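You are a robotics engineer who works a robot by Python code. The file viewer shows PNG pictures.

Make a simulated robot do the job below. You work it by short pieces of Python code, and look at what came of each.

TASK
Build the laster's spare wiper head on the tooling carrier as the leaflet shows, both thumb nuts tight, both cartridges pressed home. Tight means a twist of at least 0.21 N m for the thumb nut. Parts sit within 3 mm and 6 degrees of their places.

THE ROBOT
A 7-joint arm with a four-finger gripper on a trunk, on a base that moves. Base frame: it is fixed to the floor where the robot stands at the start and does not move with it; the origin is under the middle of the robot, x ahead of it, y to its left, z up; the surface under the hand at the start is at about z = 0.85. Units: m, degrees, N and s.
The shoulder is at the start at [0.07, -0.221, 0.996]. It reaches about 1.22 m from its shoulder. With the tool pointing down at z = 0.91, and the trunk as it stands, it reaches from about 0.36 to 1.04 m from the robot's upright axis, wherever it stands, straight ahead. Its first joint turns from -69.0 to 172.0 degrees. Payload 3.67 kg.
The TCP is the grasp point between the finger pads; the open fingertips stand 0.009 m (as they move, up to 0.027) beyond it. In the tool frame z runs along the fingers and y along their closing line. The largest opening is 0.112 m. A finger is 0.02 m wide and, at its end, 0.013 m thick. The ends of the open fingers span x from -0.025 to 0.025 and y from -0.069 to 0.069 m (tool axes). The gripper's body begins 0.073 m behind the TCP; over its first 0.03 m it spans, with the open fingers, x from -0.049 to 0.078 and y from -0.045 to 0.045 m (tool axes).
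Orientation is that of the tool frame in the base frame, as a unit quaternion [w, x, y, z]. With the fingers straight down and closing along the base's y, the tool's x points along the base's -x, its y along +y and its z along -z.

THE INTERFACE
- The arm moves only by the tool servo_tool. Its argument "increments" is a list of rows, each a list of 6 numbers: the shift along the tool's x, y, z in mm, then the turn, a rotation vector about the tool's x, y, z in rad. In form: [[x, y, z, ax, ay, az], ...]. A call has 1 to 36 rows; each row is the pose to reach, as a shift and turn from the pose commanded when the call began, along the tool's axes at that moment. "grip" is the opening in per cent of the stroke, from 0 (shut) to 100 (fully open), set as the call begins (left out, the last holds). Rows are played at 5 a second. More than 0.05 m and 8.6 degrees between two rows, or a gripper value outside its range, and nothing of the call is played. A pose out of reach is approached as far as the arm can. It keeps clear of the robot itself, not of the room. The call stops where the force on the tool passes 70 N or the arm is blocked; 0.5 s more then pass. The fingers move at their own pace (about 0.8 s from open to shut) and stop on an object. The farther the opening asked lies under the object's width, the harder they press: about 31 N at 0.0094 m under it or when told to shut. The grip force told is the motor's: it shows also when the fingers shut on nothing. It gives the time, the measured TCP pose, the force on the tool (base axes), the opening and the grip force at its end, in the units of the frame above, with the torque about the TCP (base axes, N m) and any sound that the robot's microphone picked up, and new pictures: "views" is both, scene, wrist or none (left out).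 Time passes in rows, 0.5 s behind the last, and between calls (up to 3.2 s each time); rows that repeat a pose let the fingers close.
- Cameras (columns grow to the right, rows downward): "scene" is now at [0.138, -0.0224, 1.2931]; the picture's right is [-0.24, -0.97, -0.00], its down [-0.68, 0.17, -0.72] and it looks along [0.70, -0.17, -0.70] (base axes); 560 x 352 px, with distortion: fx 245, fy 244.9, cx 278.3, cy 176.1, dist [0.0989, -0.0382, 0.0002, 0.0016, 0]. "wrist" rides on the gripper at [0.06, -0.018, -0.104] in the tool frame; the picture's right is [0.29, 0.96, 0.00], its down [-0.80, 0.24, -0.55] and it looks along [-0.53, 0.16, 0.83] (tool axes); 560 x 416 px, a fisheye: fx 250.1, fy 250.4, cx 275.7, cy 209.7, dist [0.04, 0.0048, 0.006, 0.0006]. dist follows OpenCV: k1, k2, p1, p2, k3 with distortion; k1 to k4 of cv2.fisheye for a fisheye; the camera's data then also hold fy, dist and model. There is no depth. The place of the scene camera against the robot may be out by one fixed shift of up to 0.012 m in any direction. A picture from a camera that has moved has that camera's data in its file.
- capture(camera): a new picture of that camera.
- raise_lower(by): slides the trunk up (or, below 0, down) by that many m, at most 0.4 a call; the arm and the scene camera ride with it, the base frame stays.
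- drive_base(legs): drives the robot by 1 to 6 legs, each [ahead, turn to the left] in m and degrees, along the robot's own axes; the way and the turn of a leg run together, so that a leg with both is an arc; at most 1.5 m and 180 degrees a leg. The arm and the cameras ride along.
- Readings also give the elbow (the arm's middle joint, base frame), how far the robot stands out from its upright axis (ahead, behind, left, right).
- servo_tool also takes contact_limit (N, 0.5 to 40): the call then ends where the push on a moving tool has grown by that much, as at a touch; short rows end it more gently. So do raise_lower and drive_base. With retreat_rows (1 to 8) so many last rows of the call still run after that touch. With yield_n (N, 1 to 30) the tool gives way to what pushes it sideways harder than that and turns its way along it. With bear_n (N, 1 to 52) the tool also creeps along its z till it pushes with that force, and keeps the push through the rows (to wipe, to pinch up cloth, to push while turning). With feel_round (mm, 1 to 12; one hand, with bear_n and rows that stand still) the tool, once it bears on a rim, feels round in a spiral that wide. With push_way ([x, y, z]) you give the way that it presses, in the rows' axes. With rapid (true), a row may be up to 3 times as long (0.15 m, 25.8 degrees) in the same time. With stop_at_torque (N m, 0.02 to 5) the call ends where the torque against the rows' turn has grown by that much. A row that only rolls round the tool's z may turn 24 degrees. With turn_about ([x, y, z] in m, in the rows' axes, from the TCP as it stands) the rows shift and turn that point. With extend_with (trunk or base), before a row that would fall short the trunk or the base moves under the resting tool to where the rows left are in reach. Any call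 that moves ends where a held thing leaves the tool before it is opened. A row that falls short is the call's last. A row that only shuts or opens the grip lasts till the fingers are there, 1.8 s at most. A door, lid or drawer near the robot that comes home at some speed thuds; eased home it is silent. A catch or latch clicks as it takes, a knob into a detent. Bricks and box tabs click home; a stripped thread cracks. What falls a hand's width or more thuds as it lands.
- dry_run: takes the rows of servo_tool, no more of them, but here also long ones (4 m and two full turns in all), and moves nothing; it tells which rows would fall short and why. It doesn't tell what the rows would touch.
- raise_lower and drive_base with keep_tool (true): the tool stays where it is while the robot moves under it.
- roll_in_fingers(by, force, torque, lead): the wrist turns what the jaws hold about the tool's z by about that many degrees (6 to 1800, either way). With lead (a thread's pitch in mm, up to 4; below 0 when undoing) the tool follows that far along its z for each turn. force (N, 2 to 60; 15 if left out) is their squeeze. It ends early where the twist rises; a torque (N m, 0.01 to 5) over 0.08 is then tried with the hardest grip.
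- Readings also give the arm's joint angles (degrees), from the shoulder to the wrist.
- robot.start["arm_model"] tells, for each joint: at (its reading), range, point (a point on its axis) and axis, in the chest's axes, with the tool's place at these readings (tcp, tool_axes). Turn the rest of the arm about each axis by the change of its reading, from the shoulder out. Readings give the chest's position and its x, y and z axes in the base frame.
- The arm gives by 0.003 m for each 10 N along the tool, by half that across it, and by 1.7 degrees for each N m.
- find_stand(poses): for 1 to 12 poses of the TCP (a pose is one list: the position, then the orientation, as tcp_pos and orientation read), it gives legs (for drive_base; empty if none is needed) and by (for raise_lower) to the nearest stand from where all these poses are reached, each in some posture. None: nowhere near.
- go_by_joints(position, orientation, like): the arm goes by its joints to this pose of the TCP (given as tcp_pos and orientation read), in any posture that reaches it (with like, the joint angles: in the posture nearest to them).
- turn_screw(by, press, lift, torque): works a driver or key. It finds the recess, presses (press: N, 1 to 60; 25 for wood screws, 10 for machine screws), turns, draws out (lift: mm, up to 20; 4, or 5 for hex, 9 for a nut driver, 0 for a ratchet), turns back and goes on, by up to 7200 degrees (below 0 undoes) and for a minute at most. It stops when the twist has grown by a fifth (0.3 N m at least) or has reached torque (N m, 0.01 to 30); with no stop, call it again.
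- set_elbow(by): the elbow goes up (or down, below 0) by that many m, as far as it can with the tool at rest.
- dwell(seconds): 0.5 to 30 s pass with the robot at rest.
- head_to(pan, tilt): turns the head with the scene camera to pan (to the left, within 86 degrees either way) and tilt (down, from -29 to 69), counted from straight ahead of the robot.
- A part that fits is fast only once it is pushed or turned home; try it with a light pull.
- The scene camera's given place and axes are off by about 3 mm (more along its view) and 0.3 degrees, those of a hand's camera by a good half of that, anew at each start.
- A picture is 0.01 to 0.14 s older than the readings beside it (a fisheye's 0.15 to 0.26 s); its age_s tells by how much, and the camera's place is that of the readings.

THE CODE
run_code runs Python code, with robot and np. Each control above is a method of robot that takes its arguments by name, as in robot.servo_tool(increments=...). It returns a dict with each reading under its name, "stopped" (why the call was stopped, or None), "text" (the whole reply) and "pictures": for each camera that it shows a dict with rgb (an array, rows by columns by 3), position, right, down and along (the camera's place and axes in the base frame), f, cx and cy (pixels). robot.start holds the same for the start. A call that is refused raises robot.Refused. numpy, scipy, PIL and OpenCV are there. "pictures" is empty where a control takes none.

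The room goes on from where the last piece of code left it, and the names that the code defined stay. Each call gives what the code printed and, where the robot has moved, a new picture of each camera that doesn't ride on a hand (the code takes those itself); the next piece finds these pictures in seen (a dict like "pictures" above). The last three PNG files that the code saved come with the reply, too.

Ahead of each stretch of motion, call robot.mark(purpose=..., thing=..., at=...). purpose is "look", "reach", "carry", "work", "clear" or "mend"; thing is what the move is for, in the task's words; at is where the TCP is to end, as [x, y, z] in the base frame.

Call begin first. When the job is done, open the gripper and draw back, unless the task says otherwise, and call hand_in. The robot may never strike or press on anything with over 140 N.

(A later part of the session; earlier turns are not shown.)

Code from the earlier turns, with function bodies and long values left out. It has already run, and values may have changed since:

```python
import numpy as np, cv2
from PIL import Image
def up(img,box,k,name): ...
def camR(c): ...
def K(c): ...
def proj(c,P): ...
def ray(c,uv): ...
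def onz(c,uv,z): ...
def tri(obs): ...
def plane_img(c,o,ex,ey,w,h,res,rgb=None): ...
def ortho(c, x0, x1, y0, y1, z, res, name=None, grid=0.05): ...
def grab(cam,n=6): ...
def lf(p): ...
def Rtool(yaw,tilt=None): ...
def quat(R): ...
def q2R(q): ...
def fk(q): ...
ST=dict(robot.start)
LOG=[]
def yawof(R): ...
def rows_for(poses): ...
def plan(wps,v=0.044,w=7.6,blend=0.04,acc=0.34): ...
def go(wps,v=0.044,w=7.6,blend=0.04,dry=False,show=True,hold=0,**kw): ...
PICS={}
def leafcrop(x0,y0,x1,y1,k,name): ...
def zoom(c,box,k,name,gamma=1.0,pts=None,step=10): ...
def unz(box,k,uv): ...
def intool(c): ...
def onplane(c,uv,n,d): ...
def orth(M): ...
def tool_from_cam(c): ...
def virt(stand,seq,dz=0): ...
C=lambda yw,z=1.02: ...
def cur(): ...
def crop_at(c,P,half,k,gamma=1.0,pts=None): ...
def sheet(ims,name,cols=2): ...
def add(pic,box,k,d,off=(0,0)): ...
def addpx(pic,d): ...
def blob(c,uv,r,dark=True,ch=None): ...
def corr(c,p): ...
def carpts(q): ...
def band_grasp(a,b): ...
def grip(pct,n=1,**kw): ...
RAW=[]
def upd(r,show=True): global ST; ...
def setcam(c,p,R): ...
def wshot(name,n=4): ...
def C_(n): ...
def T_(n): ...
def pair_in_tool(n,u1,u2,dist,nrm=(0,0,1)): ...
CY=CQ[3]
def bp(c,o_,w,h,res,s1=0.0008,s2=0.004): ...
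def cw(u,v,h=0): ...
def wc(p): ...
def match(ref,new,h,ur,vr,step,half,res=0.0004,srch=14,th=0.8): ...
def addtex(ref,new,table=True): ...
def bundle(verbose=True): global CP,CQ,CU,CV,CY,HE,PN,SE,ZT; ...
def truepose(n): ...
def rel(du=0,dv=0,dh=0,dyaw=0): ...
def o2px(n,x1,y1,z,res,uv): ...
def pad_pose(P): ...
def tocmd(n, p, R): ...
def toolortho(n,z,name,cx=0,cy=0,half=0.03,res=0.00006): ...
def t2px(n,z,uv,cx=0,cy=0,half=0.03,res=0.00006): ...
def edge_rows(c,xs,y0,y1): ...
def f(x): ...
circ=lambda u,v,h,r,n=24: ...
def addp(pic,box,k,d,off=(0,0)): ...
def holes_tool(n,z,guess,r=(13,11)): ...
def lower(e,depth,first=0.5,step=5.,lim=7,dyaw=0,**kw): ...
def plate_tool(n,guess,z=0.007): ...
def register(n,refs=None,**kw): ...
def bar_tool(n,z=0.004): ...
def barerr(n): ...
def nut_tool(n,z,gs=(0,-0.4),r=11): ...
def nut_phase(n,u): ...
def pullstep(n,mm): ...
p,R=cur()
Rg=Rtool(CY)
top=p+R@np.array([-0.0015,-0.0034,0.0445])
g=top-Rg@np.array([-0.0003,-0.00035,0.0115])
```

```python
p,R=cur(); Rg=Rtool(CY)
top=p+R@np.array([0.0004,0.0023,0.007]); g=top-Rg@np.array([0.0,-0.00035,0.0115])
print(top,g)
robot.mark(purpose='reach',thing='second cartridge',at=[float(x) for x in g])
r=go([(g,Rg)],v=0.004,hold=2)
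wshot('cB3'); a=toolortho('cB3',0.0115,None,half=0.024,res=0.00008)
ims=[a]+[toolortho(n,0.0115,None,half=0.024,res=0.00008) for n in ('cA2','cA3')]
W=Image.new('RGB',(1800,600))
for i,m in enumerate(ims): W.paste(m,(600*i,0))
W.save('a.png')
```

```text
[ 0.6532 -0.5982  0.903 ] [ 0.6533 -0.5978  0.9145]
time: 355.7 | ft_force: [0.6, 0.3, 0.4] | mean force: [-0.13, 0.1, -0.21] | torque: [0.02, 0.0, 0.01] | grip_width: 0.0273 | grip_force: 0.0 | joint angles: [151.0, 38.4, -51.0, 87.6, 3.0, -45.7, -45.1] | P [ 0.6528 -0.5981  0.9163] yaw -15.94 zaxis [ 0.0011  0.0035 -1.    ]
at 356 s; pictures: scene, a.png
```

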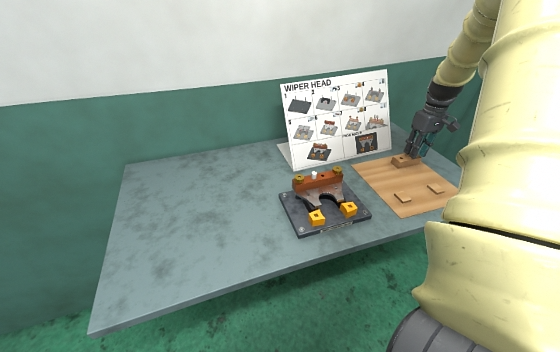

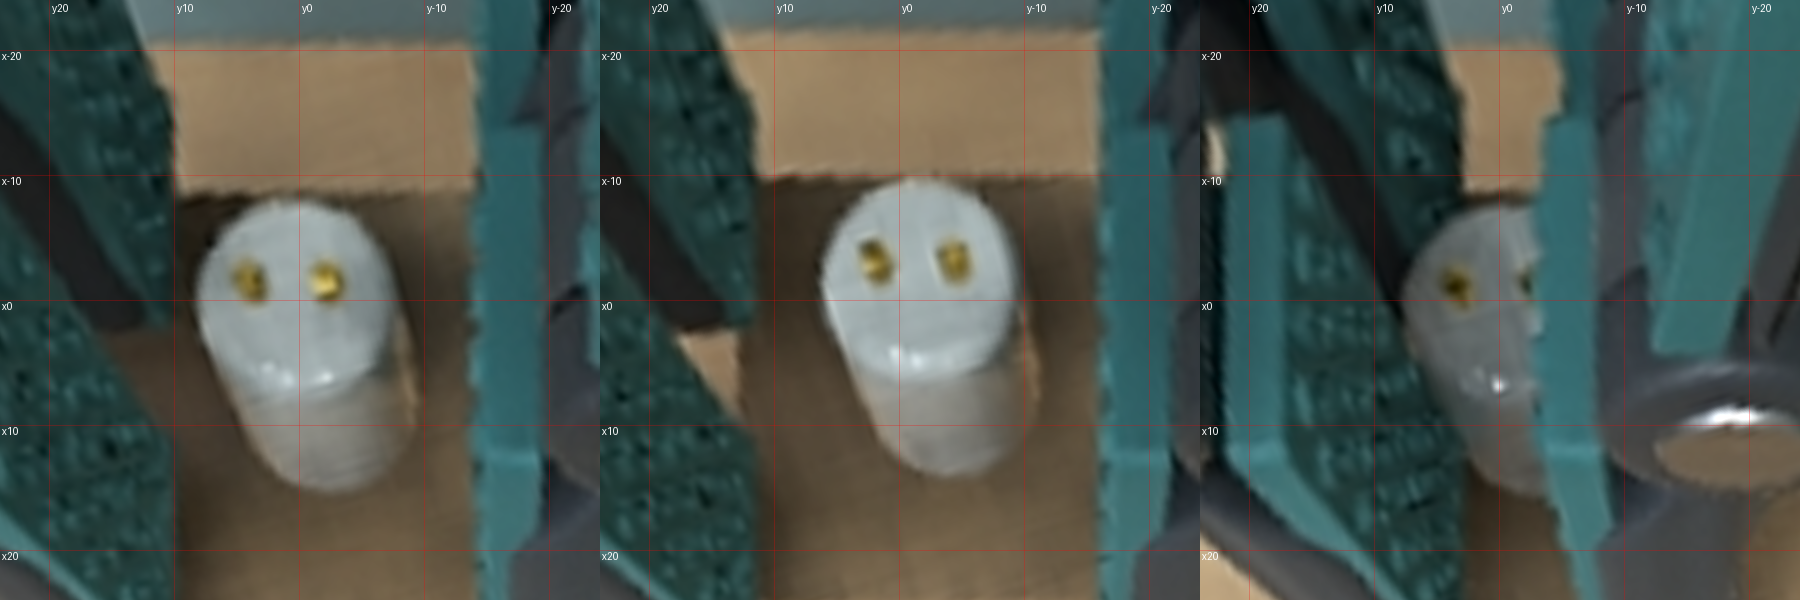

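```python
robot.mark(purpose='reach',thing='second cartridge',at=[float(x) for x in g])
r=upd(robot.servo_tool(increments=[[-0.7,0.9,1.3,0,0,0]]*5,grip=0))
wshot('cB4'); ims=[toolortho(n,0.0115,None,half=0.024,res=0.00008) for n in ('cB4','cA3','cA4')]
W=Image.new('RGB',(1800,600))
for i,m in enumerate(ims): W.paste(m,(600*i,0))
W.save('a.png')
for n in ('cA2','cA3','cA4','cB4'): print(n,tool_from_cam(PICS[n])[0])
```

```text
time: 356.8 | ft_force: [-1.0, -1.4, 0.4] | mean force: [-0.49, -1.41, 1.14] | torque: [-0.04, 0.04, -0.02] | grip_width: 0.0118 | grip_force: 30.6 | joint angles: [150.8, 38.4, -50.9, 87.6, 3.0, -45.6, -45.0] | P [ 0.6531 -0.5969  0.9138] yaw -15.96 zaxis [-0.0002  0.0038 -1.    ]
cA2 [ 0.6664 -0.5482  0.9136]
cA3 [ 0.667  -0.5488  0.9131]
cA4 [ 0.6681 -0.548   0.959 ]
cB4 [ 0.6531 -0.5969  0.9138]
at 357 s; pictures: scene, a.png
```

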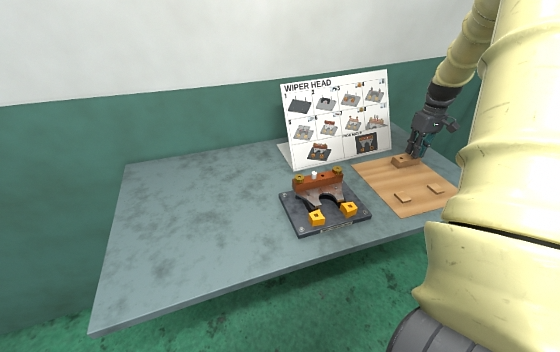

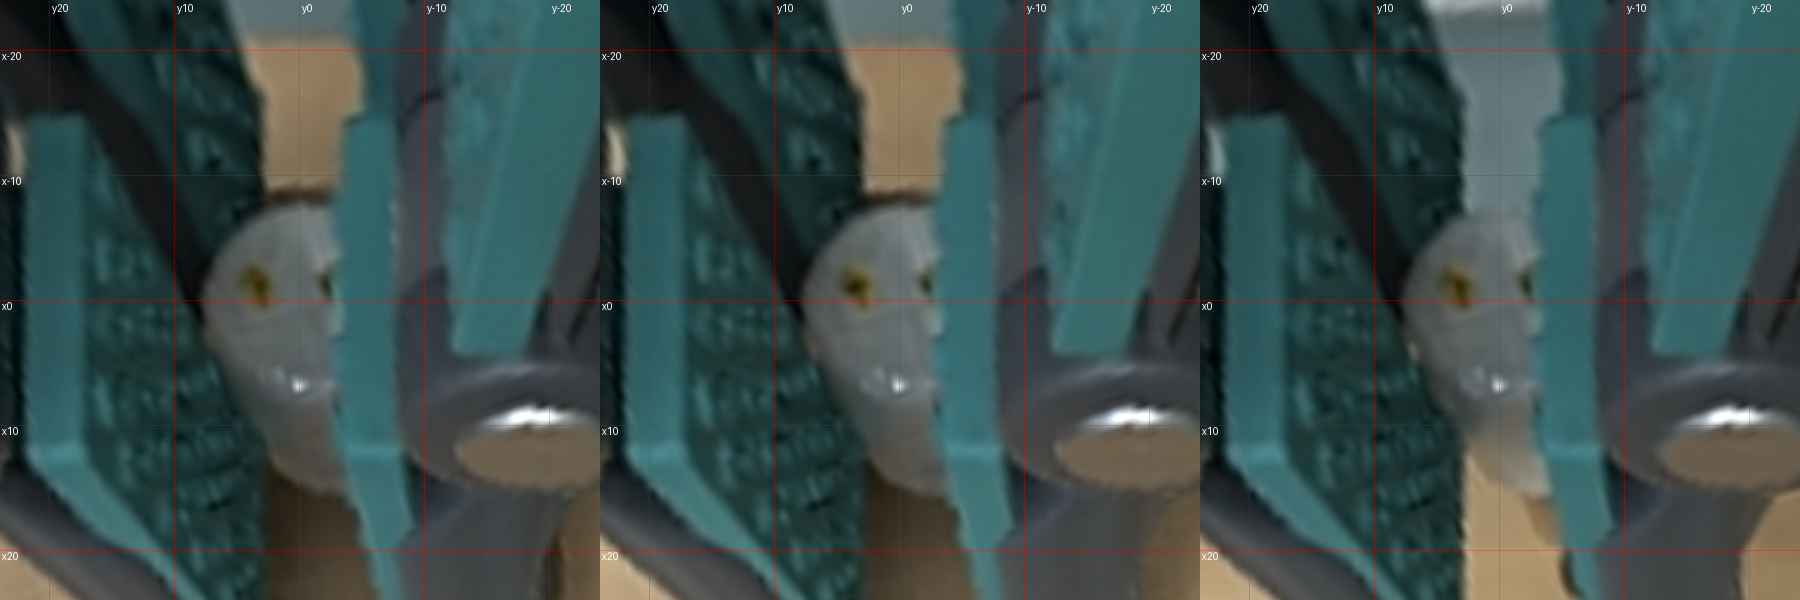

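```python
B2=np.array([14.9,50.5,66.]); hole=np.array([0.0001,-0.0003,0.057]); Rv=Rtool(CY)
p,R=cur(); t=cw(*B2)+[0,0,0.008]-Rv@hole
print(p,t,cw(*B2))
robot.mark(purpose='carry',thing='second cartridge',at=[float(x) for x in cw(14.9,50.5,96)])
r=go([(p+[0,0,0.045],R)],v=0.012)
p,R=cur()
wps=[(np.array([p[0],p[1],1.03]),Rv),(np.array([t[0],t[1],1.03]),Rv),(t,Rv)]
ps=plan(wps,0.035,7.6,0.02)
print(len(ps)); 
for q,Q in ps: print(np.round(wc(q+Q@hole),1))
```

```text
[ 0.6531 -0.5969  0.9138] [ 0.7095 -0.2029  1.0018] [ 0.7093 -0.2032  0.9368]
time: 358.5 | ft_force: [0.4, -0.5, -0.1] | torque: [-0.01, 0.01, 0.05] | grip_width: 0.0118 | grip_force: 31.4 | joint angles: [153.3, 36.3, -52.5, 86.9, 2.8, -49.4, -45.0] | P [ 0.6535 -0.5969  0.9598] yaw -16.00 zaxis [ 0.0006  0.0048 -1.    ]
17
[409.  104.2  43.2]
[409.  104.3  65.7]
[405.8 103.8  95.3]
[380.  100.3 102.2]
[347.3  95.8 102.2]
[314.6  91.4 102.2]
[281.9  86.9 102.2]
[249.2  82.5 102.2]
[216.5  78.  102.2]
[183.8  73.5 102.2]
[151.1  69.1 102.2]
[118.4  64.6 102.2]
[ 85.7  60.2 102.2]
[ 53.   55.7 102.2]
[ 21.6  51.4 100.9]
[14.9 50.5 85.2]
[14.9 50.5 74. ]
at 358 s; pictures: scene
```

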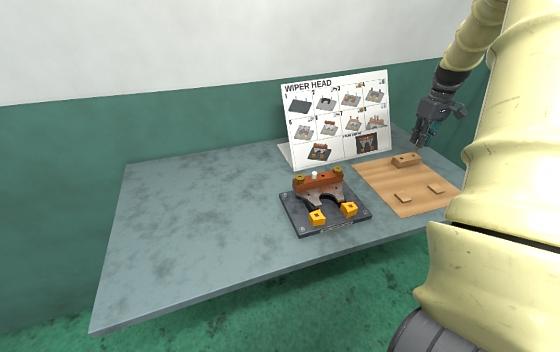

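```python
r=go(wps,v=0.035,blend=0.02,hold=2)
wshot('cB5'); pp,RR=register('cB5'); print(wc(pp),wc(pp+RR@hole),yawof(RR),RR[:,2])
Image.fromarray(np.asarray(PICS['cB5']['rgb']).astype('uint8')).resize((1120,832),Image.LANCZOS).save('b.png')
zoom(PICS['cB5'],(220,110,340,230),7,'a.png',0.7,pts=proj(C_('cB5'),circ(14.9,50.5,66,5)))
```

```text
time: 362.7 | ft_force: [0.0, 0.5, 0.1] | mean force: [0.32, -0.17, -0.59] | torque: [-0.02, -0.01, 0.0] | grip_width: 0.0118 | grip_force: 31.0 | joint angles: [157.6, 4.5, -34.2, 123.5, 14.7, -36.2, -28.4] | P [ 0.7108 -0.2019  0.9962] yaw -15.42 zaxis [-0.0008 -0.0042 -1.    ]
reg cB5 779 rms 0.11 true-read [0.49 0.18 0.41] tcp uvh [ 12.91  51.92 125.79] yaw -15.51 z [-0.0013 -0.0042 -1.    ]
[ 12.9126  51.9153 125.7873] [13.4642 51.8112 68.7892] -15.506519909304 [-0.0013 -0.0042 -1.    ]
at 363 s; pictures: scene, b.png, a.png
```

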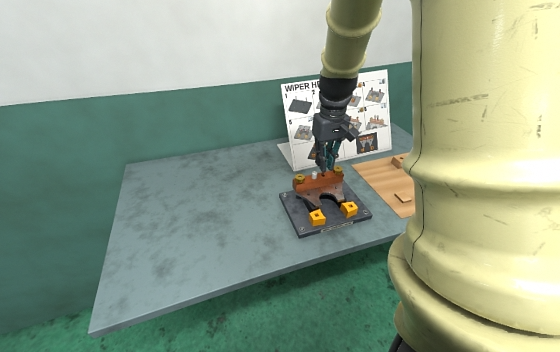

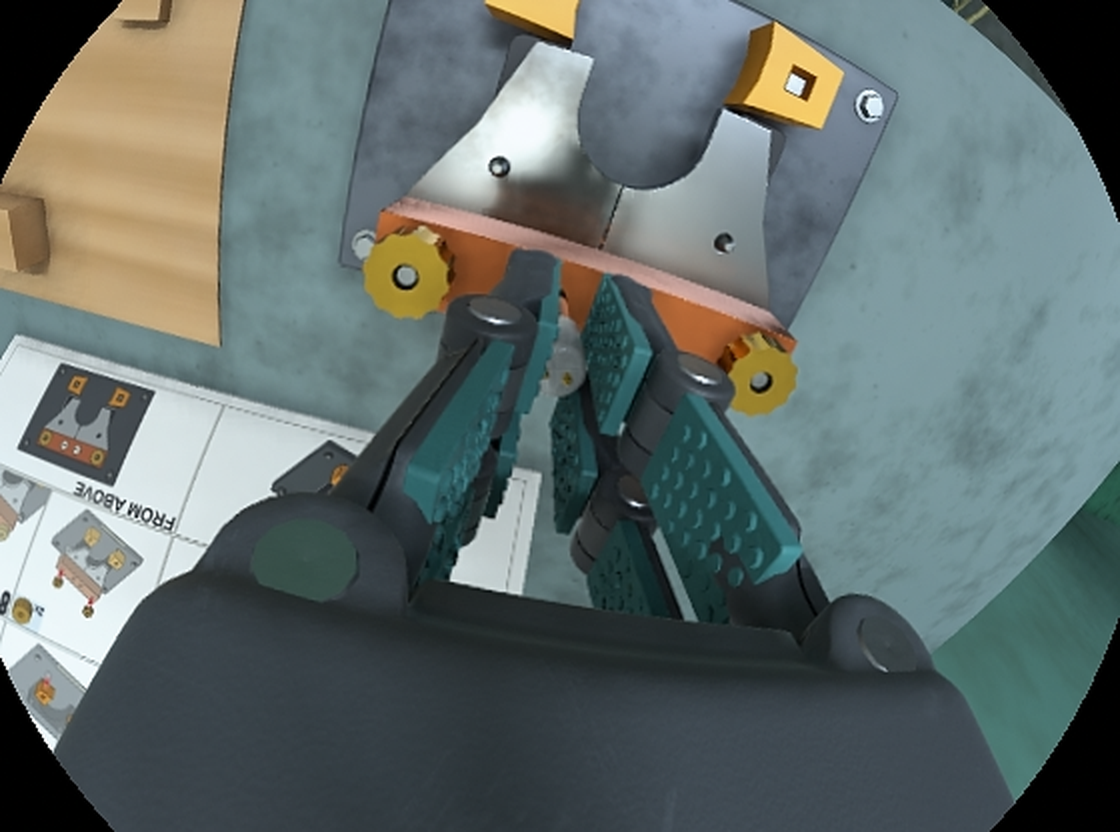

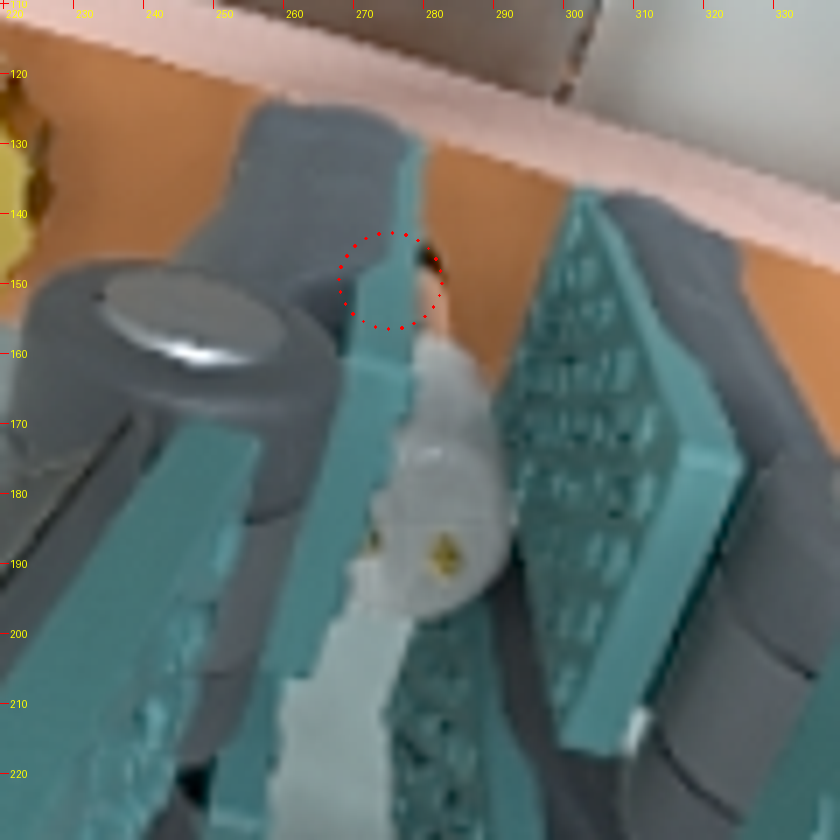

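```python
print(RAW[-1][0],RAW[-1][2], ST['chest position'])
r=go([tocmd('cB5',cw(*B2)+[0,0,0.003]-Rv@hole,Rv)],v=0.008,hold=2)
wshot('cB6'); pp,RR=register('cB6'); e=B2-wc(pp+RR@hole); print(wc(pp),e,yawof(RR),RR[:,2])
zoom(PICS['cB6'],(220,110,340,230),7,'a.png',0.7,pts=proj(C_('cB6'),circ(14.9,50.5,66,5)))
```

```text
[ 0.71   -0.2026  0.9962] [ 0.7115 -0.2011  0.9961] [0.1779, 0.2845, 1.1183]
time: 363.4 | ft_force: [0.9, -0.5, 0.1] | mean force: [-0.25, -0.34, -0.51] | torque: [0.06, -0.02, 0.02] | grip_width: 0.0118 | grip_force: 31.0 | joint angles: [157.7, 4.6, -34.5, 123.6, 14.7, -36.3, -28.3] | P [ 0.7081 -0.2042  0.997 ] yaw -16.02 zaxis [-0.0007 -0.0035 -1.    ]
reg cB6 788 rms 0.10 true-read [ 0.48 -0.1   0.28] tcp uvh [ 16.12  50.08 126.52] yaw -16.01 z [-0.0005 -0.0032 -1.    ]
[ 16.1195  50.0791 126.5196] [-1.7048  0.4986 -3.5209] -16.012233493575895 [-0.0005 -0.0032 -1.    ]
at 363 s; pictures: scene, a.png
```

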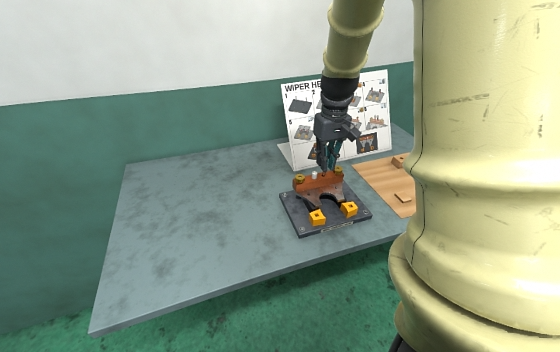

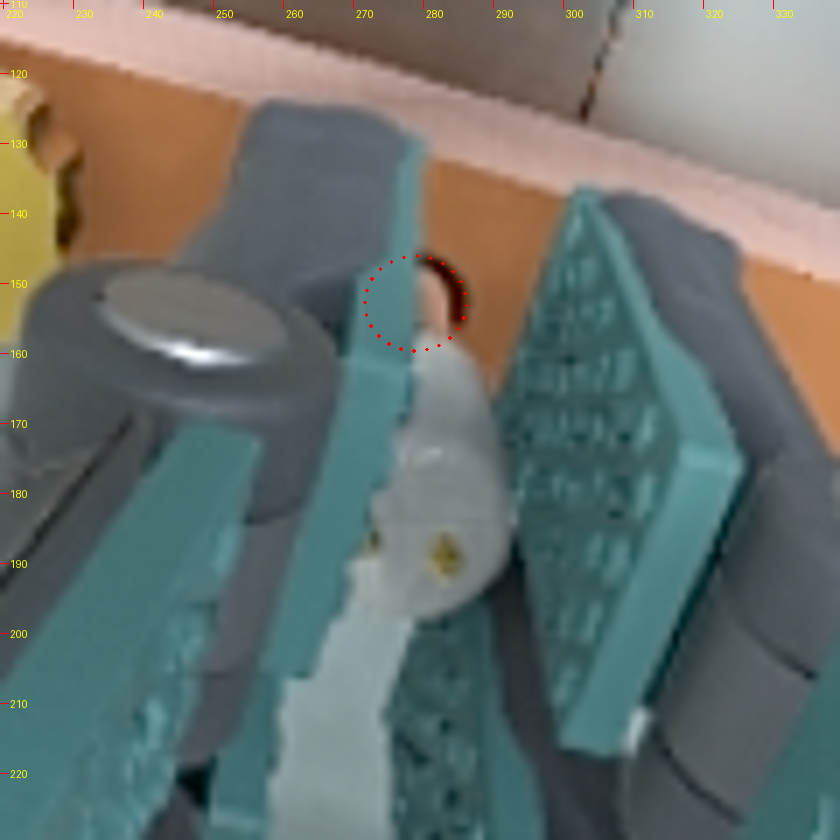

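```python
r=lower(e*0.8,wc(pp)[2]-66-32+1,first=0.5,step=2,lim=6)
wshot('cB7'); pp,RR=register('cB7'); print(wc(pp),wc(pp+RR@hole),yawof(RR),RR[:,2])
zoom(PICS['cB7'],(220,110,340,230),7,'a.png',0.7,pts=proj(C_('cB7'),circ(14.9,50.5,66,5)))
s=grab('scene',4); zoom(s,(285,135,365,205),10,'b.png',0.8)
```

```text
time: 366.9 | ft_force: [2.9, 2.3, -0.8] | torque: [0.13, -0.15, -0.02] | grip_width: 0.0118 | grip_force: 30.8 | joint angles: [156.8, 6.2, -33.8, 124.3, 15.1, -33.5, -28.6] | stopped in row 15: the force on the tool changed by as much as was asked; the commanded pose now lies on the row's line, as far along as the tool got | P [ 0.7097 -0.203   0.9777] yaw -16.07 zaxis [ 0.0094  0.0018 -1.    ]
reg cB7 733 rms 0.11 true-read [-0.66 -0.07 -0.13] tcp uvh [ 14.82  50.16 106.75] yaw -16.05 z [ 0.0088  0.0018 -1.    ]
[ 14.8175  50.1616 106.747 ] [14.8804 50.5144 49.7472] -16.048924010384926 [ 0.0088  0.0018 -1.    ]
at 367 s; pictures: scene, a.png, b.png
```

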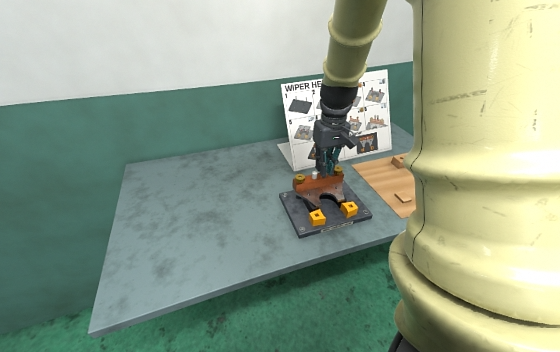

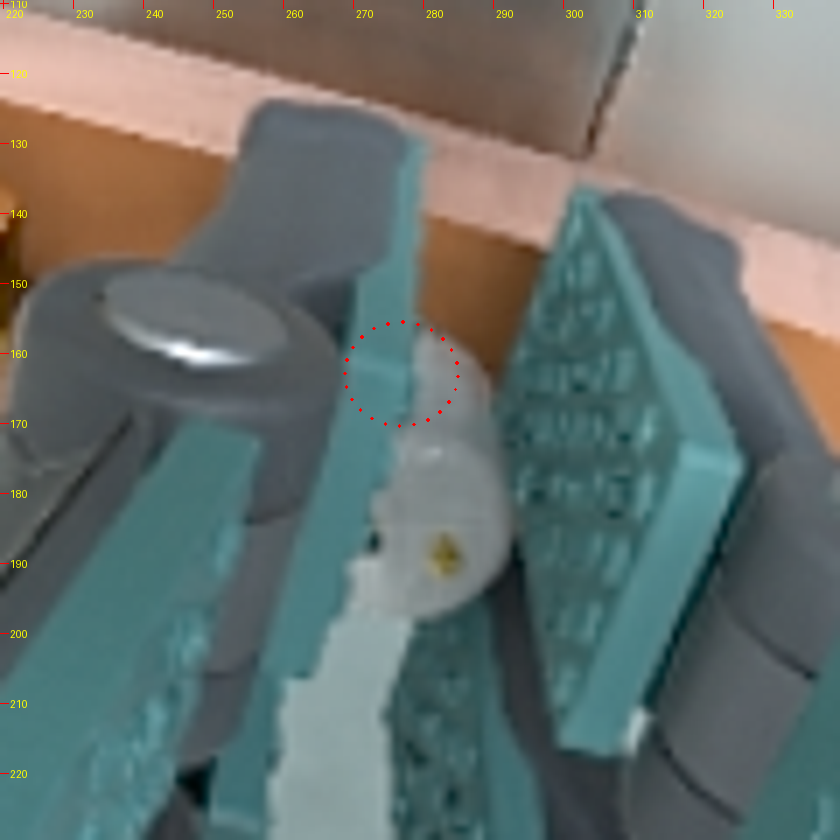

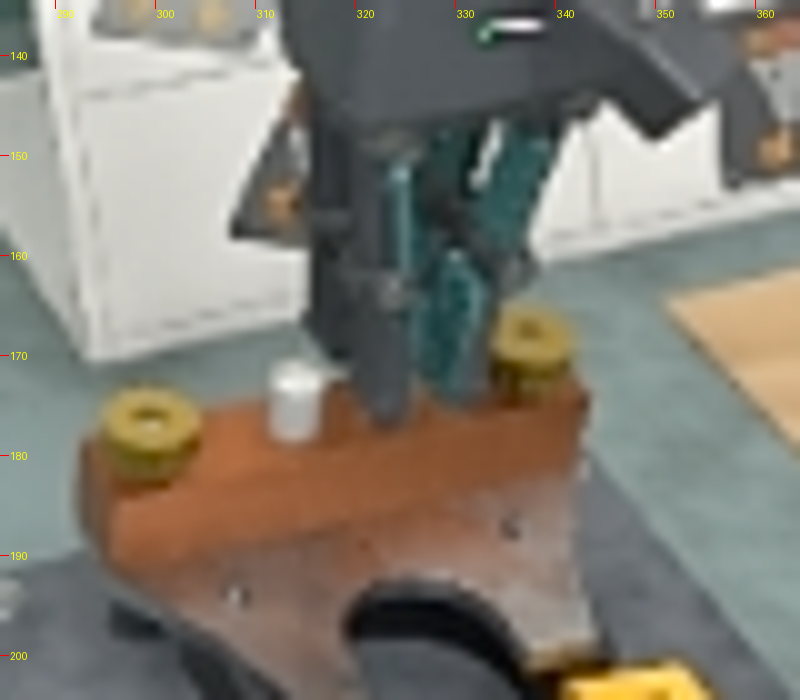

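```python
robot.mark(purpose='work',thing='second cartridge',at=[float(x) for x in cw(14.9,50.5,96)])
p,R=cur(); d=R.T@np.array([0.4,0.3,0]); 
r=upd(robot.servo_tool(increments=[[float(d[0]),float(d[1]),0,0,0,0]]*8,bear_n=30))
wshot('cB8'); pp,RR=register('cB8'); print(wc(pp),wc(pp+RR@hole),yawof(RR),RR[:,2])
zoom(PICS['cB8'],(230,130,330,230),8,'a.png',0.7,pts=proj(C_('cB8'),circ(14.9,50.5,86,8)+circ(14.9,50.5,66,8)[13:]))
s=grab('scene',4); zoom(s,(285,135,365,205),10,'b.png',0.8)
```

```text
time: 368.6 | ft_force: [2.1, 1.4, 29.1] | mean force: [2.5, 1.03, 17.91] | torque: [0.11, 0.0, -0.03] | grip_width: 0.0118 | grip_force: 31.2 | joint angles: [155.7, 6.9, -33.3, 124.3, 15.1, -31.9, -28.5] | heard: snap | P [ 0.7087 -0.2028  0.9663] yaw -16.03 zaxis [ 0.0096 -0.0027 -1.    ]
reg cB8 720 rms 0.11 true-read [ 0.45 -0.11  0.27] tcp uvh [14.68 50.26 95.79] yaw -16.04 z [ 0.0101 -0.0036 -0.9999]
[14.681  50.2555 95.7935] [15.0223 50.7626 38.7959] -16.042311903261087 [ 0.0101 -0.0036 -0.9999]
at 369 s; pictures: scene, a.png, b.png
```

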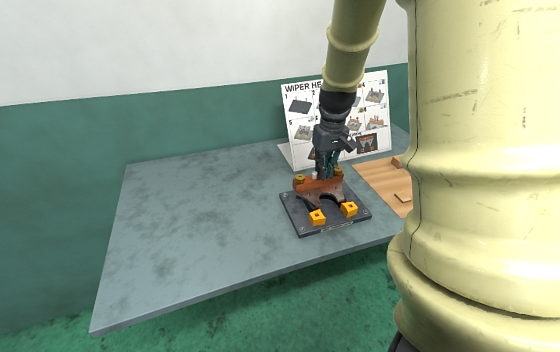

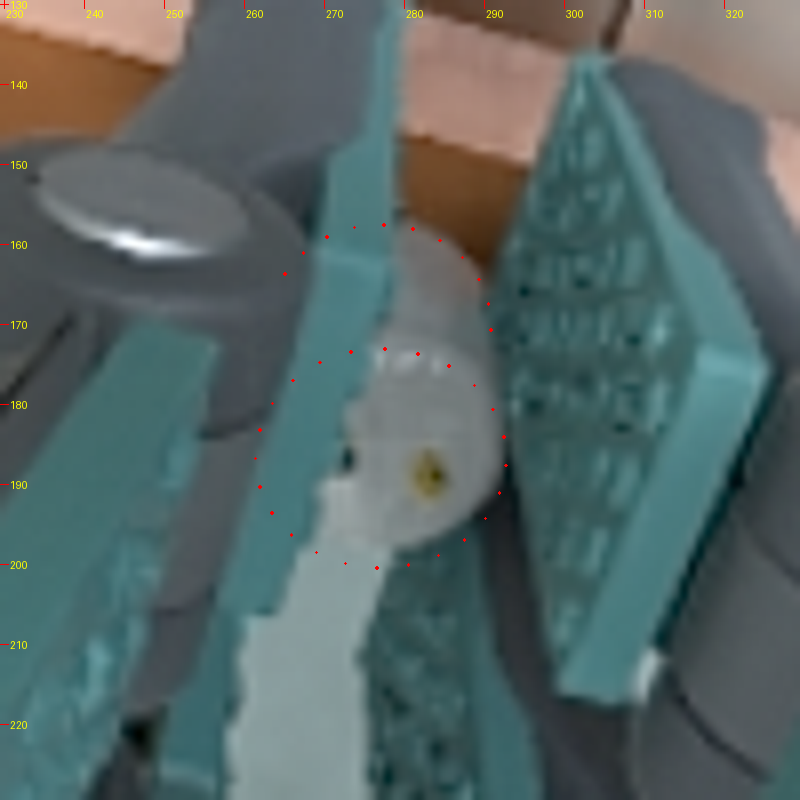

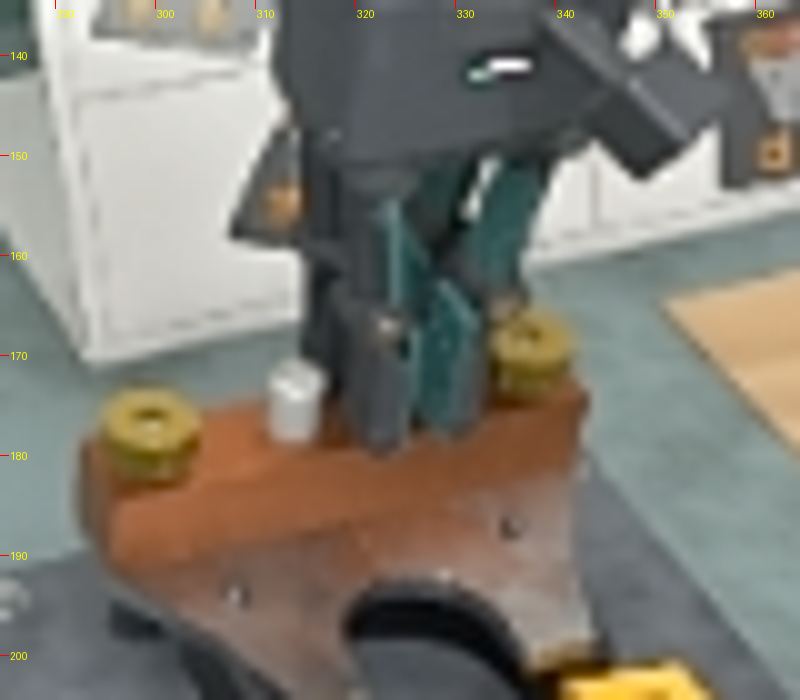

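```python
r=upd(robot.servo_tool(increments=[[0]*6]*4,bear_n=1.5))
wshot('cB9'); pp,RR=register('cB9'); print(wc(pp))
```

```text
time: 369.6 | ft_force: [2.3, 1.7, 0.9] | mean force: [2.43, 1.03, 8.69] | torque: [0.02, -0.08, -0.02] | grip_width: 0.0118 | grip_force: 30.9 | joint angles: [155.8, 6.7, -33.4, 124.4, 15.0, -32.2, -28.4] | P [ 0.7092 -0.2033  0.9657] yaw -16.03 zaxis [ 0.0057 -0.0018 -1.    ]
reg cB9 719 rms 0.12 true-read [0.1  0.23 0.87] tcp uvh [14.74 50.42 95.81] yaw -16.06 z [ 0.0068 -0.0012 -1.    ]
[14.7424 50.4226 95.8138]
at 370 s; pictures: scene
```

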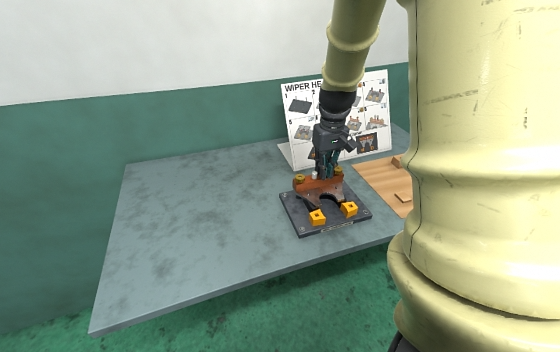

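```python
for l in LOG[-22:]: print(l['time'],l['ft_force'],l.get('mean force'),l['grip_width'],np.round(wc(l['pose'][0]),1))
```

```text
334.2 [-1.1, 0.1, 30.1] [-1.21, 0.55, 17.42] 0.0118 [-16.3  51.3  95.9]
335.6 [-0.5, 2.7, -3.5] [-1.18, 1.07, 1.83] 0.0118 [-14.5  50.9  98.5]
336.8 [1.1, 0.9, 0.6] [-0.24, 0.69, -0.84] 0.0248 [-14.1  51.2  98.3]
337.4 [-0.6, 0.9, 0.6] [0.2, 0.08, -0.18] 0.0121 [-14.2  50.6  99. ]
338.9 [-1.0, -0.8, 26.5] [-0.59, -0.28, 18.61] 0.0121 [-15.1  50.7  96.2]
339.9 [-0.3, 1.1, -0.3] [-0.06, 0.31, 7.5] 0.0121 [-15.1  50.6  95.8]
340.7 [-0.4, -0.4, 0.1] [-0.03, 0.38, -0.03] 0.0248 [-14.3  51.   95.5]
341.5 [0.7, 1.3, 0.8] [0.24, 1.18, 0.35] 0.0119 [-14.3  50.6  96.3]
342.6 [-1.1, 1.2, -0.2] [-0.48, 1.94, -0.25] 0.0119 [-14.3  50.6  96.3]
343.7 [-2.2, 2.1, -3.3] [-1.35, 1.78, -2.47] 0.0119 [-14.3  50.7  96.3]
344.8 [1.1, 0.3, -3.1] [1.21, 0.78, -2.42] 0.0119 [-14.3  50.5  96.3]
345.6 [0.6, 0.1, 0.6] [0.66, -0.06, -2.03] 0.0268 [-15.1  51.4  97.8]
350.1 [0.0, -0.5, -0.4] None 0.0272 [404.4 103.2  76.6]
354.0 [0.4, 0.1, 1.5] None 0.0269 [412.5 104.8  39.2]
355.7 [0.6, 0.3, 0.4] [-0.13, 0.1, -0.21] 0.0273 [410.2 104.1  45.5]
356.8 [-1.0, -1.4, 0.4] [-0.49, -1.41, 1.14] 0.0118 [409. 104.  43.]
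358.5 [0.4, -0.5, -0.1] None 0.0118 [408.9 104.4  89. ]
362.7 [0.0, 0.5, 0.1] [0.32, -0.17, -0.59] 0.0118 [ 13.2  51.5 125.4]
363.4 [0.9, -0.5, 0.1] [-0.25, -0.34, -0.51] 0.0118 [ 16.2  49.6 126.2]
366.9 [2.9, 2.3, -0.8] None 0.0118 [ 14.6  50.8 106.9]
368.6 [2.1, 1.4, 29.1] [2.5, 1.03, 17.91] 0.0118 [14.7 49.8 95.5]
369.6 [2.3, 1.7, 0.9] [2.43, 1.03, 8.69] 0.0118 [15.  50.4 94.9]
at 370 s; pictures: none, as the robot has not moved
```

```python
print(pullstep('cB10',1.5))
zoom(PICS['cB10'],(230,130,330,230),8,'a.png',0.7,pts=proj(C_('cB10'),circ(14.9,50.5,86,8)+circ(14.9,50.5,66,8)[13:]))
```

```text
time: 370.7 | ft_force: [4.1, 2.4, -0.7] | mean force: [3.99, 1.91, -1.38] | torque: [0.09, -0.13, -0.02] | grip_width: 0.0118 | grip_force: 30.8 | joint angles: [155.9, 6.9, -33.4, 124.4, 15.0, -32.2, -28.4] | P [ 0.7089 -0.2031  0.9667] yaw -16.01 zaxis [ 0.0073  0.0013 -1.    ]
reg cB10 725 rms 0.12 true-read [ 0.36 -0.06 -0.06] tcp uvh [14.83 50.44 95.85] yaw -16.06 z [ 0.0071  0.0006 -1.    ]
95.85161239398701
at 371 s; pictures: scene, a.png
```

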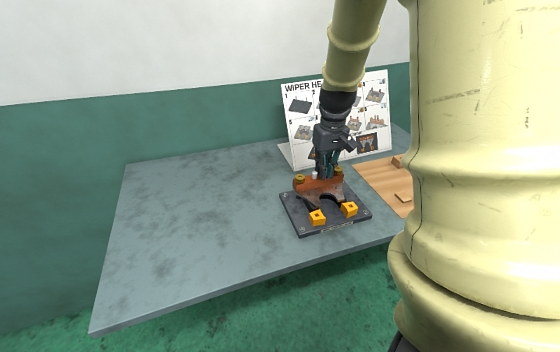

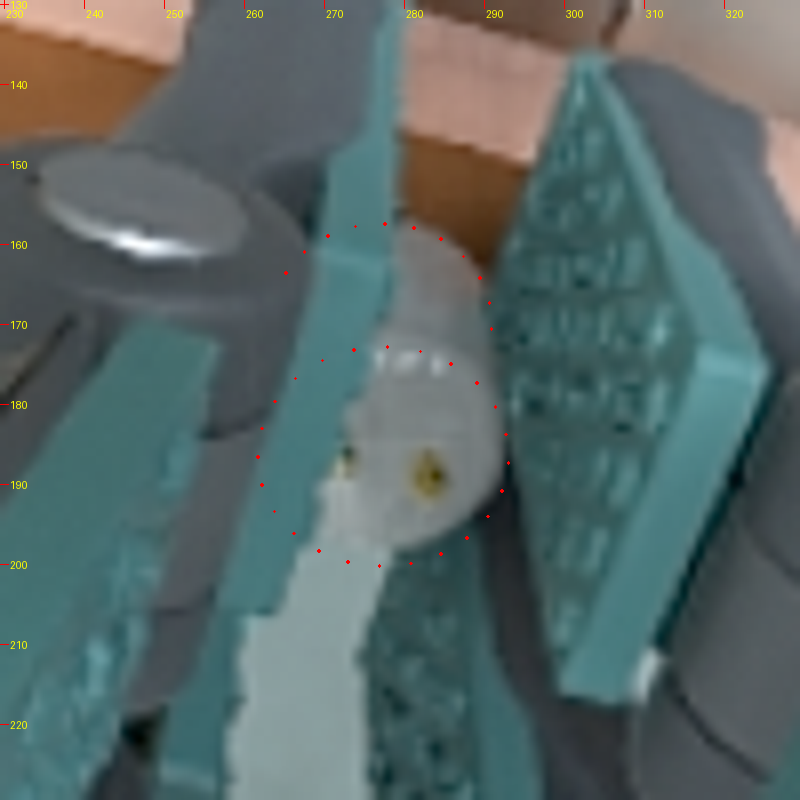

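```python
p,R=cur(); d=R.T@np.array([0.5,0.25,0.7])
r=upd(robot.servo_tool(increments=[[float(d[0]),float(d[1]),float(d[2]),0,0,0]]*4))
wshot('cB11'); pp,RR=register('cB11'); print(wc(pp))
zoom(PICS['cB11'],(230,130,330,230),8,'a.png',0.7,pts=proj(C_('cB11'),circ(14.9,50.5,86,8)+circ(14.9,50.5,66,8)[13:]))
```

```text
time: 371.6 | ft_force: [2.0, -0.6, -1.0] | mean force: [2.55, 0.34, -1.42] | torque: [0.04, -0.1, 0.02] | grip_width: 0.0118 | grip_force: 30.6 | joint angles: [155.9, 6.8, -33.3, 124.4, 15.0, -32.2, -28.4] | P [ 0.709  -0.203   0.9667] yaw -16.01 zaxis [ 0.0069 -0.0002 -1.    ]
reg cB11 730 rms 0.12 true-read [ 0.34 -0.08 -0.05] tcp uvh [14.8  50.43 95.85] yaw -16.05 z [ 0.0068 -0.0004 -1.    ]
[14.7957 50.4341 95.8532]
at 372 s; pictures: scene, a.png
```

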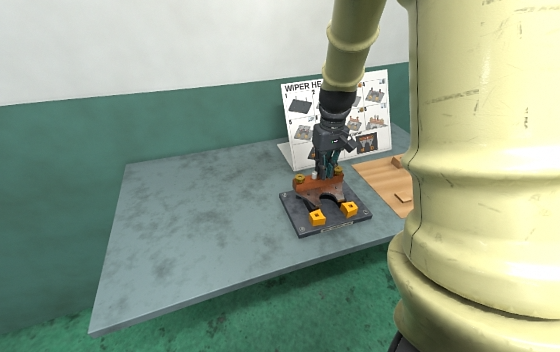

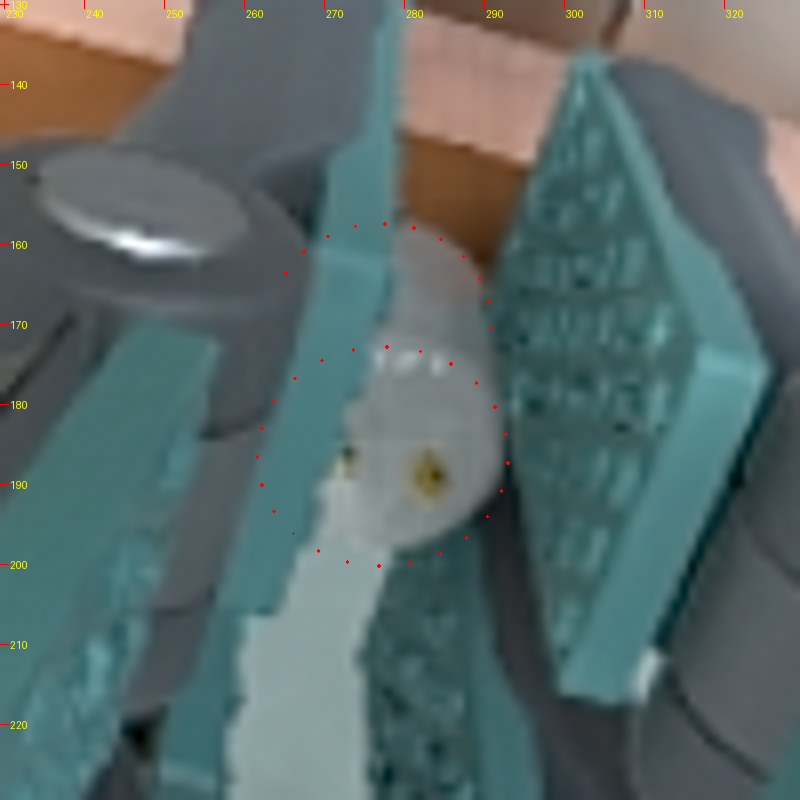

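```python
p,R=cur(); d=R.T@np.array([0.3,0.0,1.2])
r=upd(robot.servo_tool(increments=[[float(d[0])*k,float(d[1])*k,float(d[2])*k,0,0,0] for k in (0.5,1,1,1)]))
wshot('cB12'); pp,RR=register('cB12'); print(wc(pp))
zoom(PICS['cB12'],(230,130,330,230),8,'a.png',0.7,pts=proj(C_('cB12'),circ(14.9,50.5,86,8)+circ(14.9,50.5,66,8)[13:]))
```

```text
time: 372.5 | ft_force: [0.1, -3.4, -7.0] | mean force: [1.38, -1.71, -6.38] | torque: [-0.1, -0.03, 0.03] | grip_width: 0.0118 | grip_force: 30.9 | joint angles: [155.8, 6.5, -33.3, 124.4, 15.0, -32.3, -28.2] | P [ 0.7096 -0.2027  0.9664] yaw -15.93 zaxis [ 0.0037 -0.0039 -1.    ]
reg cB12 720 rms 0.12 true-read [-0.21 -0.24  0.25] tcp uvh [14.67 50.51 95.89] yaw -16.05 z [ 0.0052 -0.002  -1.    ]
[14.6672 50.5059 95.8891]
at 373 s; pictures: scene, a.png
```

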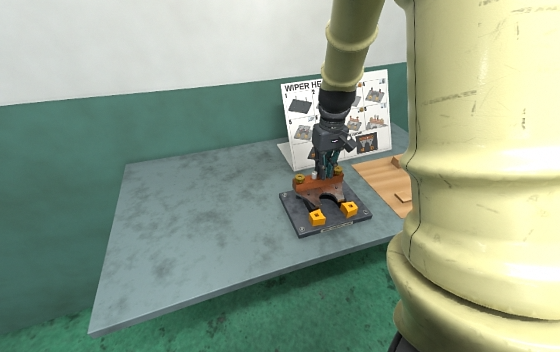

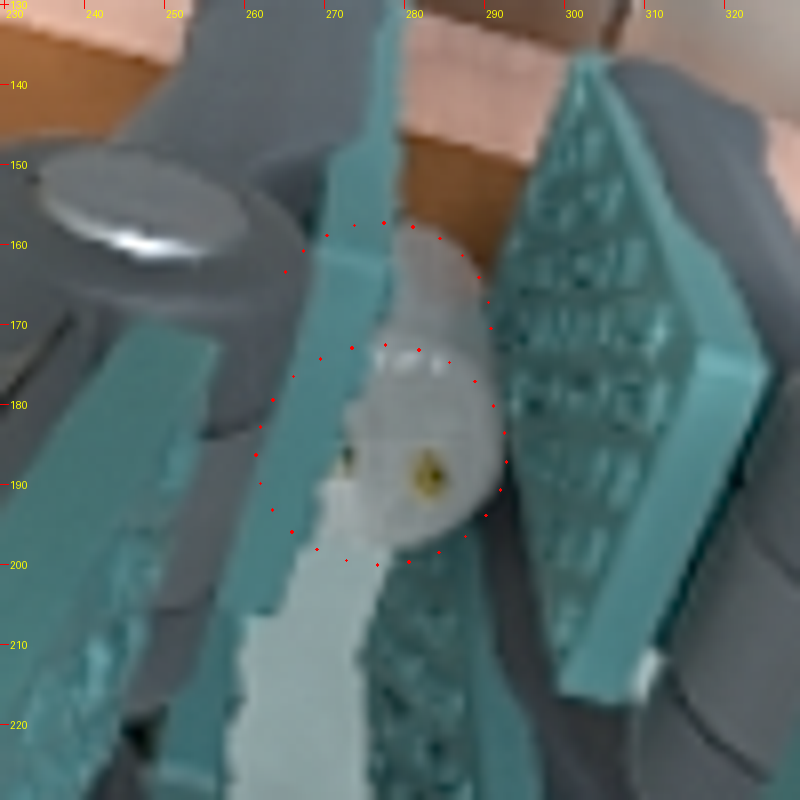

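```python
p,R=cur()
robot.mark(purpose='clear',thing='second cartridge',at=[float(x) for x in p+np.array([0,0,0.05])])
r=upd(robot.servo_tool(increments=[[0,0,1.0,0,0,0]]*3,grip=15))
wshot('cB13'); pp,RR=register('cB13'); print(wc(pp))
zoom(PICS['cB13'],(230,130,330,230),8,'a.png',0.7,pts=proj(C_('cB13'),circ(14.9,50.5,86,8)+circ(14.9,50.5,66,8)[13:]))
s=grab('scene',4); zoom(s,(285,135,365,205),10,'b.png',0.8)
```

```text
time: 374.4 | ft_force: [-0.3, -0.3, 0.2] | mean force: [-0.17, -0.29, 0.07] | torque: [0.05, 0.01, 0.01] | grip_width: 0.0169 | grip_force: 0.2 | joint angles: [155.9, 6.5, -33.4, 124.4, 14.9, -32.4, -28.3] | P [ 0.7078 -0.2029  0.9685] yaw -16.07 zaxis [ 0.0056 -0.0019 -1.    ]
reg cB13 718 rms 0.12 true-read [ 0.91  0.   -0.02] tcp uvh [14.8  49.86 97.67] yaw -16.05 z [ 0.0051 -0.0028 -1.    ]
[14.7987 49.8598 97.6743]
at 374 s; pictures: scene, a.png, b.png
```

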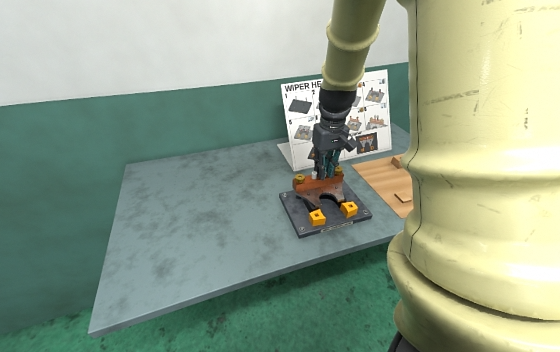

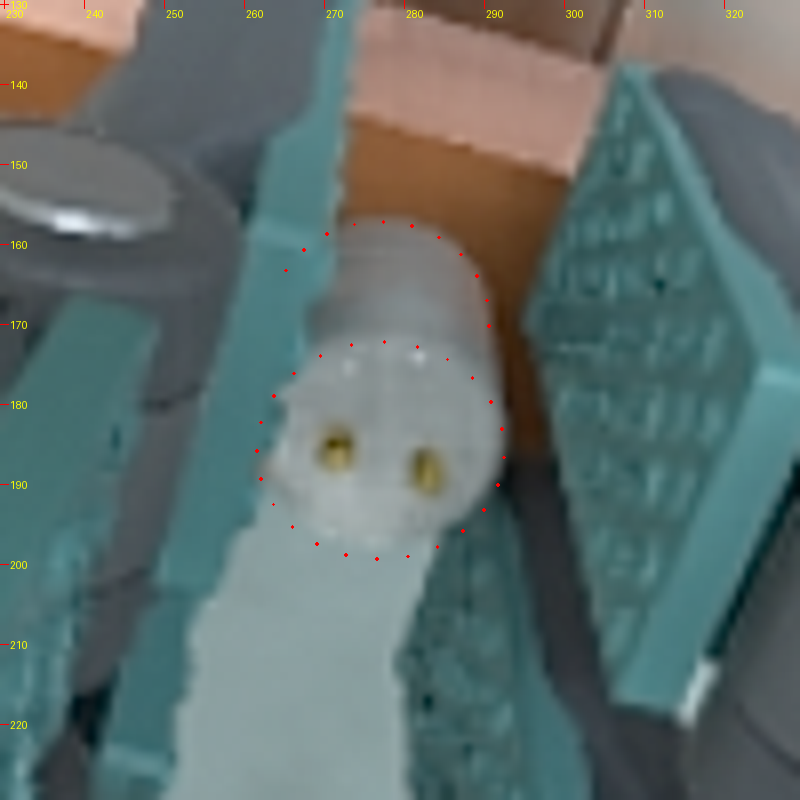

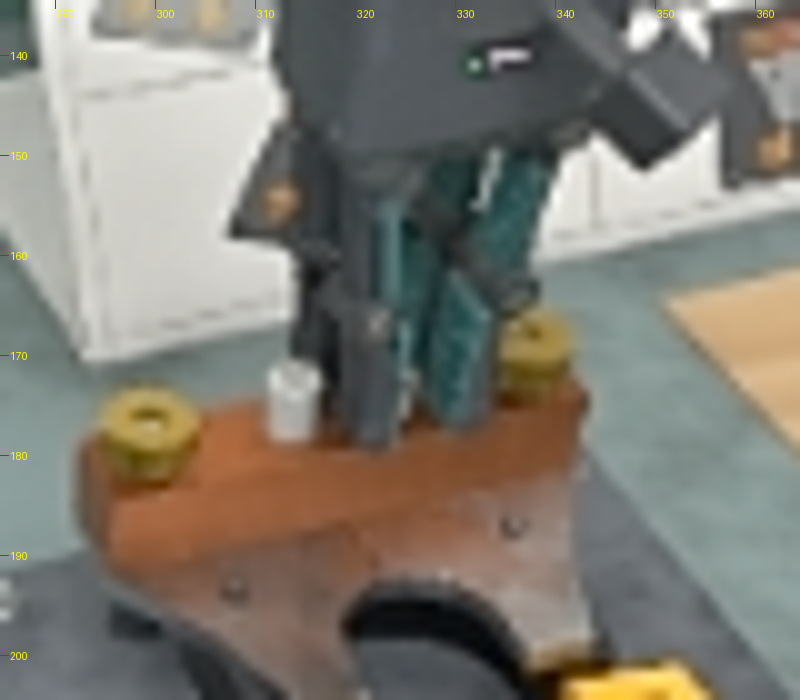

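```python
p,R=cur()
robot.mark(purpose='clear',thing='second cartridge',at=[float(x) for x in p+np.array([0,0,0.085])])
r=go([(p+[0,0,0.035],R)],v=0.009)
p,R=cur()
r=go([(p+[0,0,0.05],R)],v=0.014,hold=2,grip=100)
c=wshot('fin1'); pp,RR=register('fin1'); print(wc(pp))
Image.fromarray(np.asarray(c['rgb']).astype('uint8')).resize((1400,1040),Image.LANCZOS).save('a.png')
pts=proj(C_('fin1'),circ(14.9,50.5,86,8)+circ(14.9,50.5,66,8)[13:]+circ(-15,50.5,86,8)+circ(-15,50.5,66,8)[13:])
m=np.mean(pts,0).astype(int)
zoom(c,(int(m[0])-50,int(m[1])-35,int(m[0])+50,int(m[1])+35),10,'b.png',0.7,pts=pts)
s=grab('scene',4); zoom(s,(270,125,390,245),8,'c.png',0.8)
```

```text
time: 375.8 | ft_force: [0.3, 1.1, 0.0] | torque: [0.0, 0.02, -0.04] | grip_width: 0.0169 | grip_force: 0.1 | joint angles: [158.6, 4.5, -34.3, 123.7, 14.2, -36.5, -27.6] | P [ 0.7086 -0.2019  1.0031] yaw -16.03 zaxis [ 0.0055 -0.0028 -1.    ]
time: 377.5 | ft_force: [-0.2, -0.7, -0.1] | mean force: [-0.13, 0.28, -0.06] | torque: [-0.01, -0.04, 0.01] | grip_width: 0.1114 | grip_force: 0.2 | joint angles: [162.2, 2.1, -35.5, 122.0, 13.0, -42.5, -26.7] | P [ 0.7086 -0.2026  1.0531] yaw -16.08 zaxis [ 0.0055 -0.0014 -1.    ]
reg fin1 697 rms 0.11 true-read [0.05 0.23 0.52] tcp uvh [ 14.3   49.66 182.8 ] yaw -16.07 z [ 0.0067 -0.0017 -1.    ]
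[ 14.296   49.6562 182.8014]
at 378 s; pictures: scene, a.png, b.png, c.png
```

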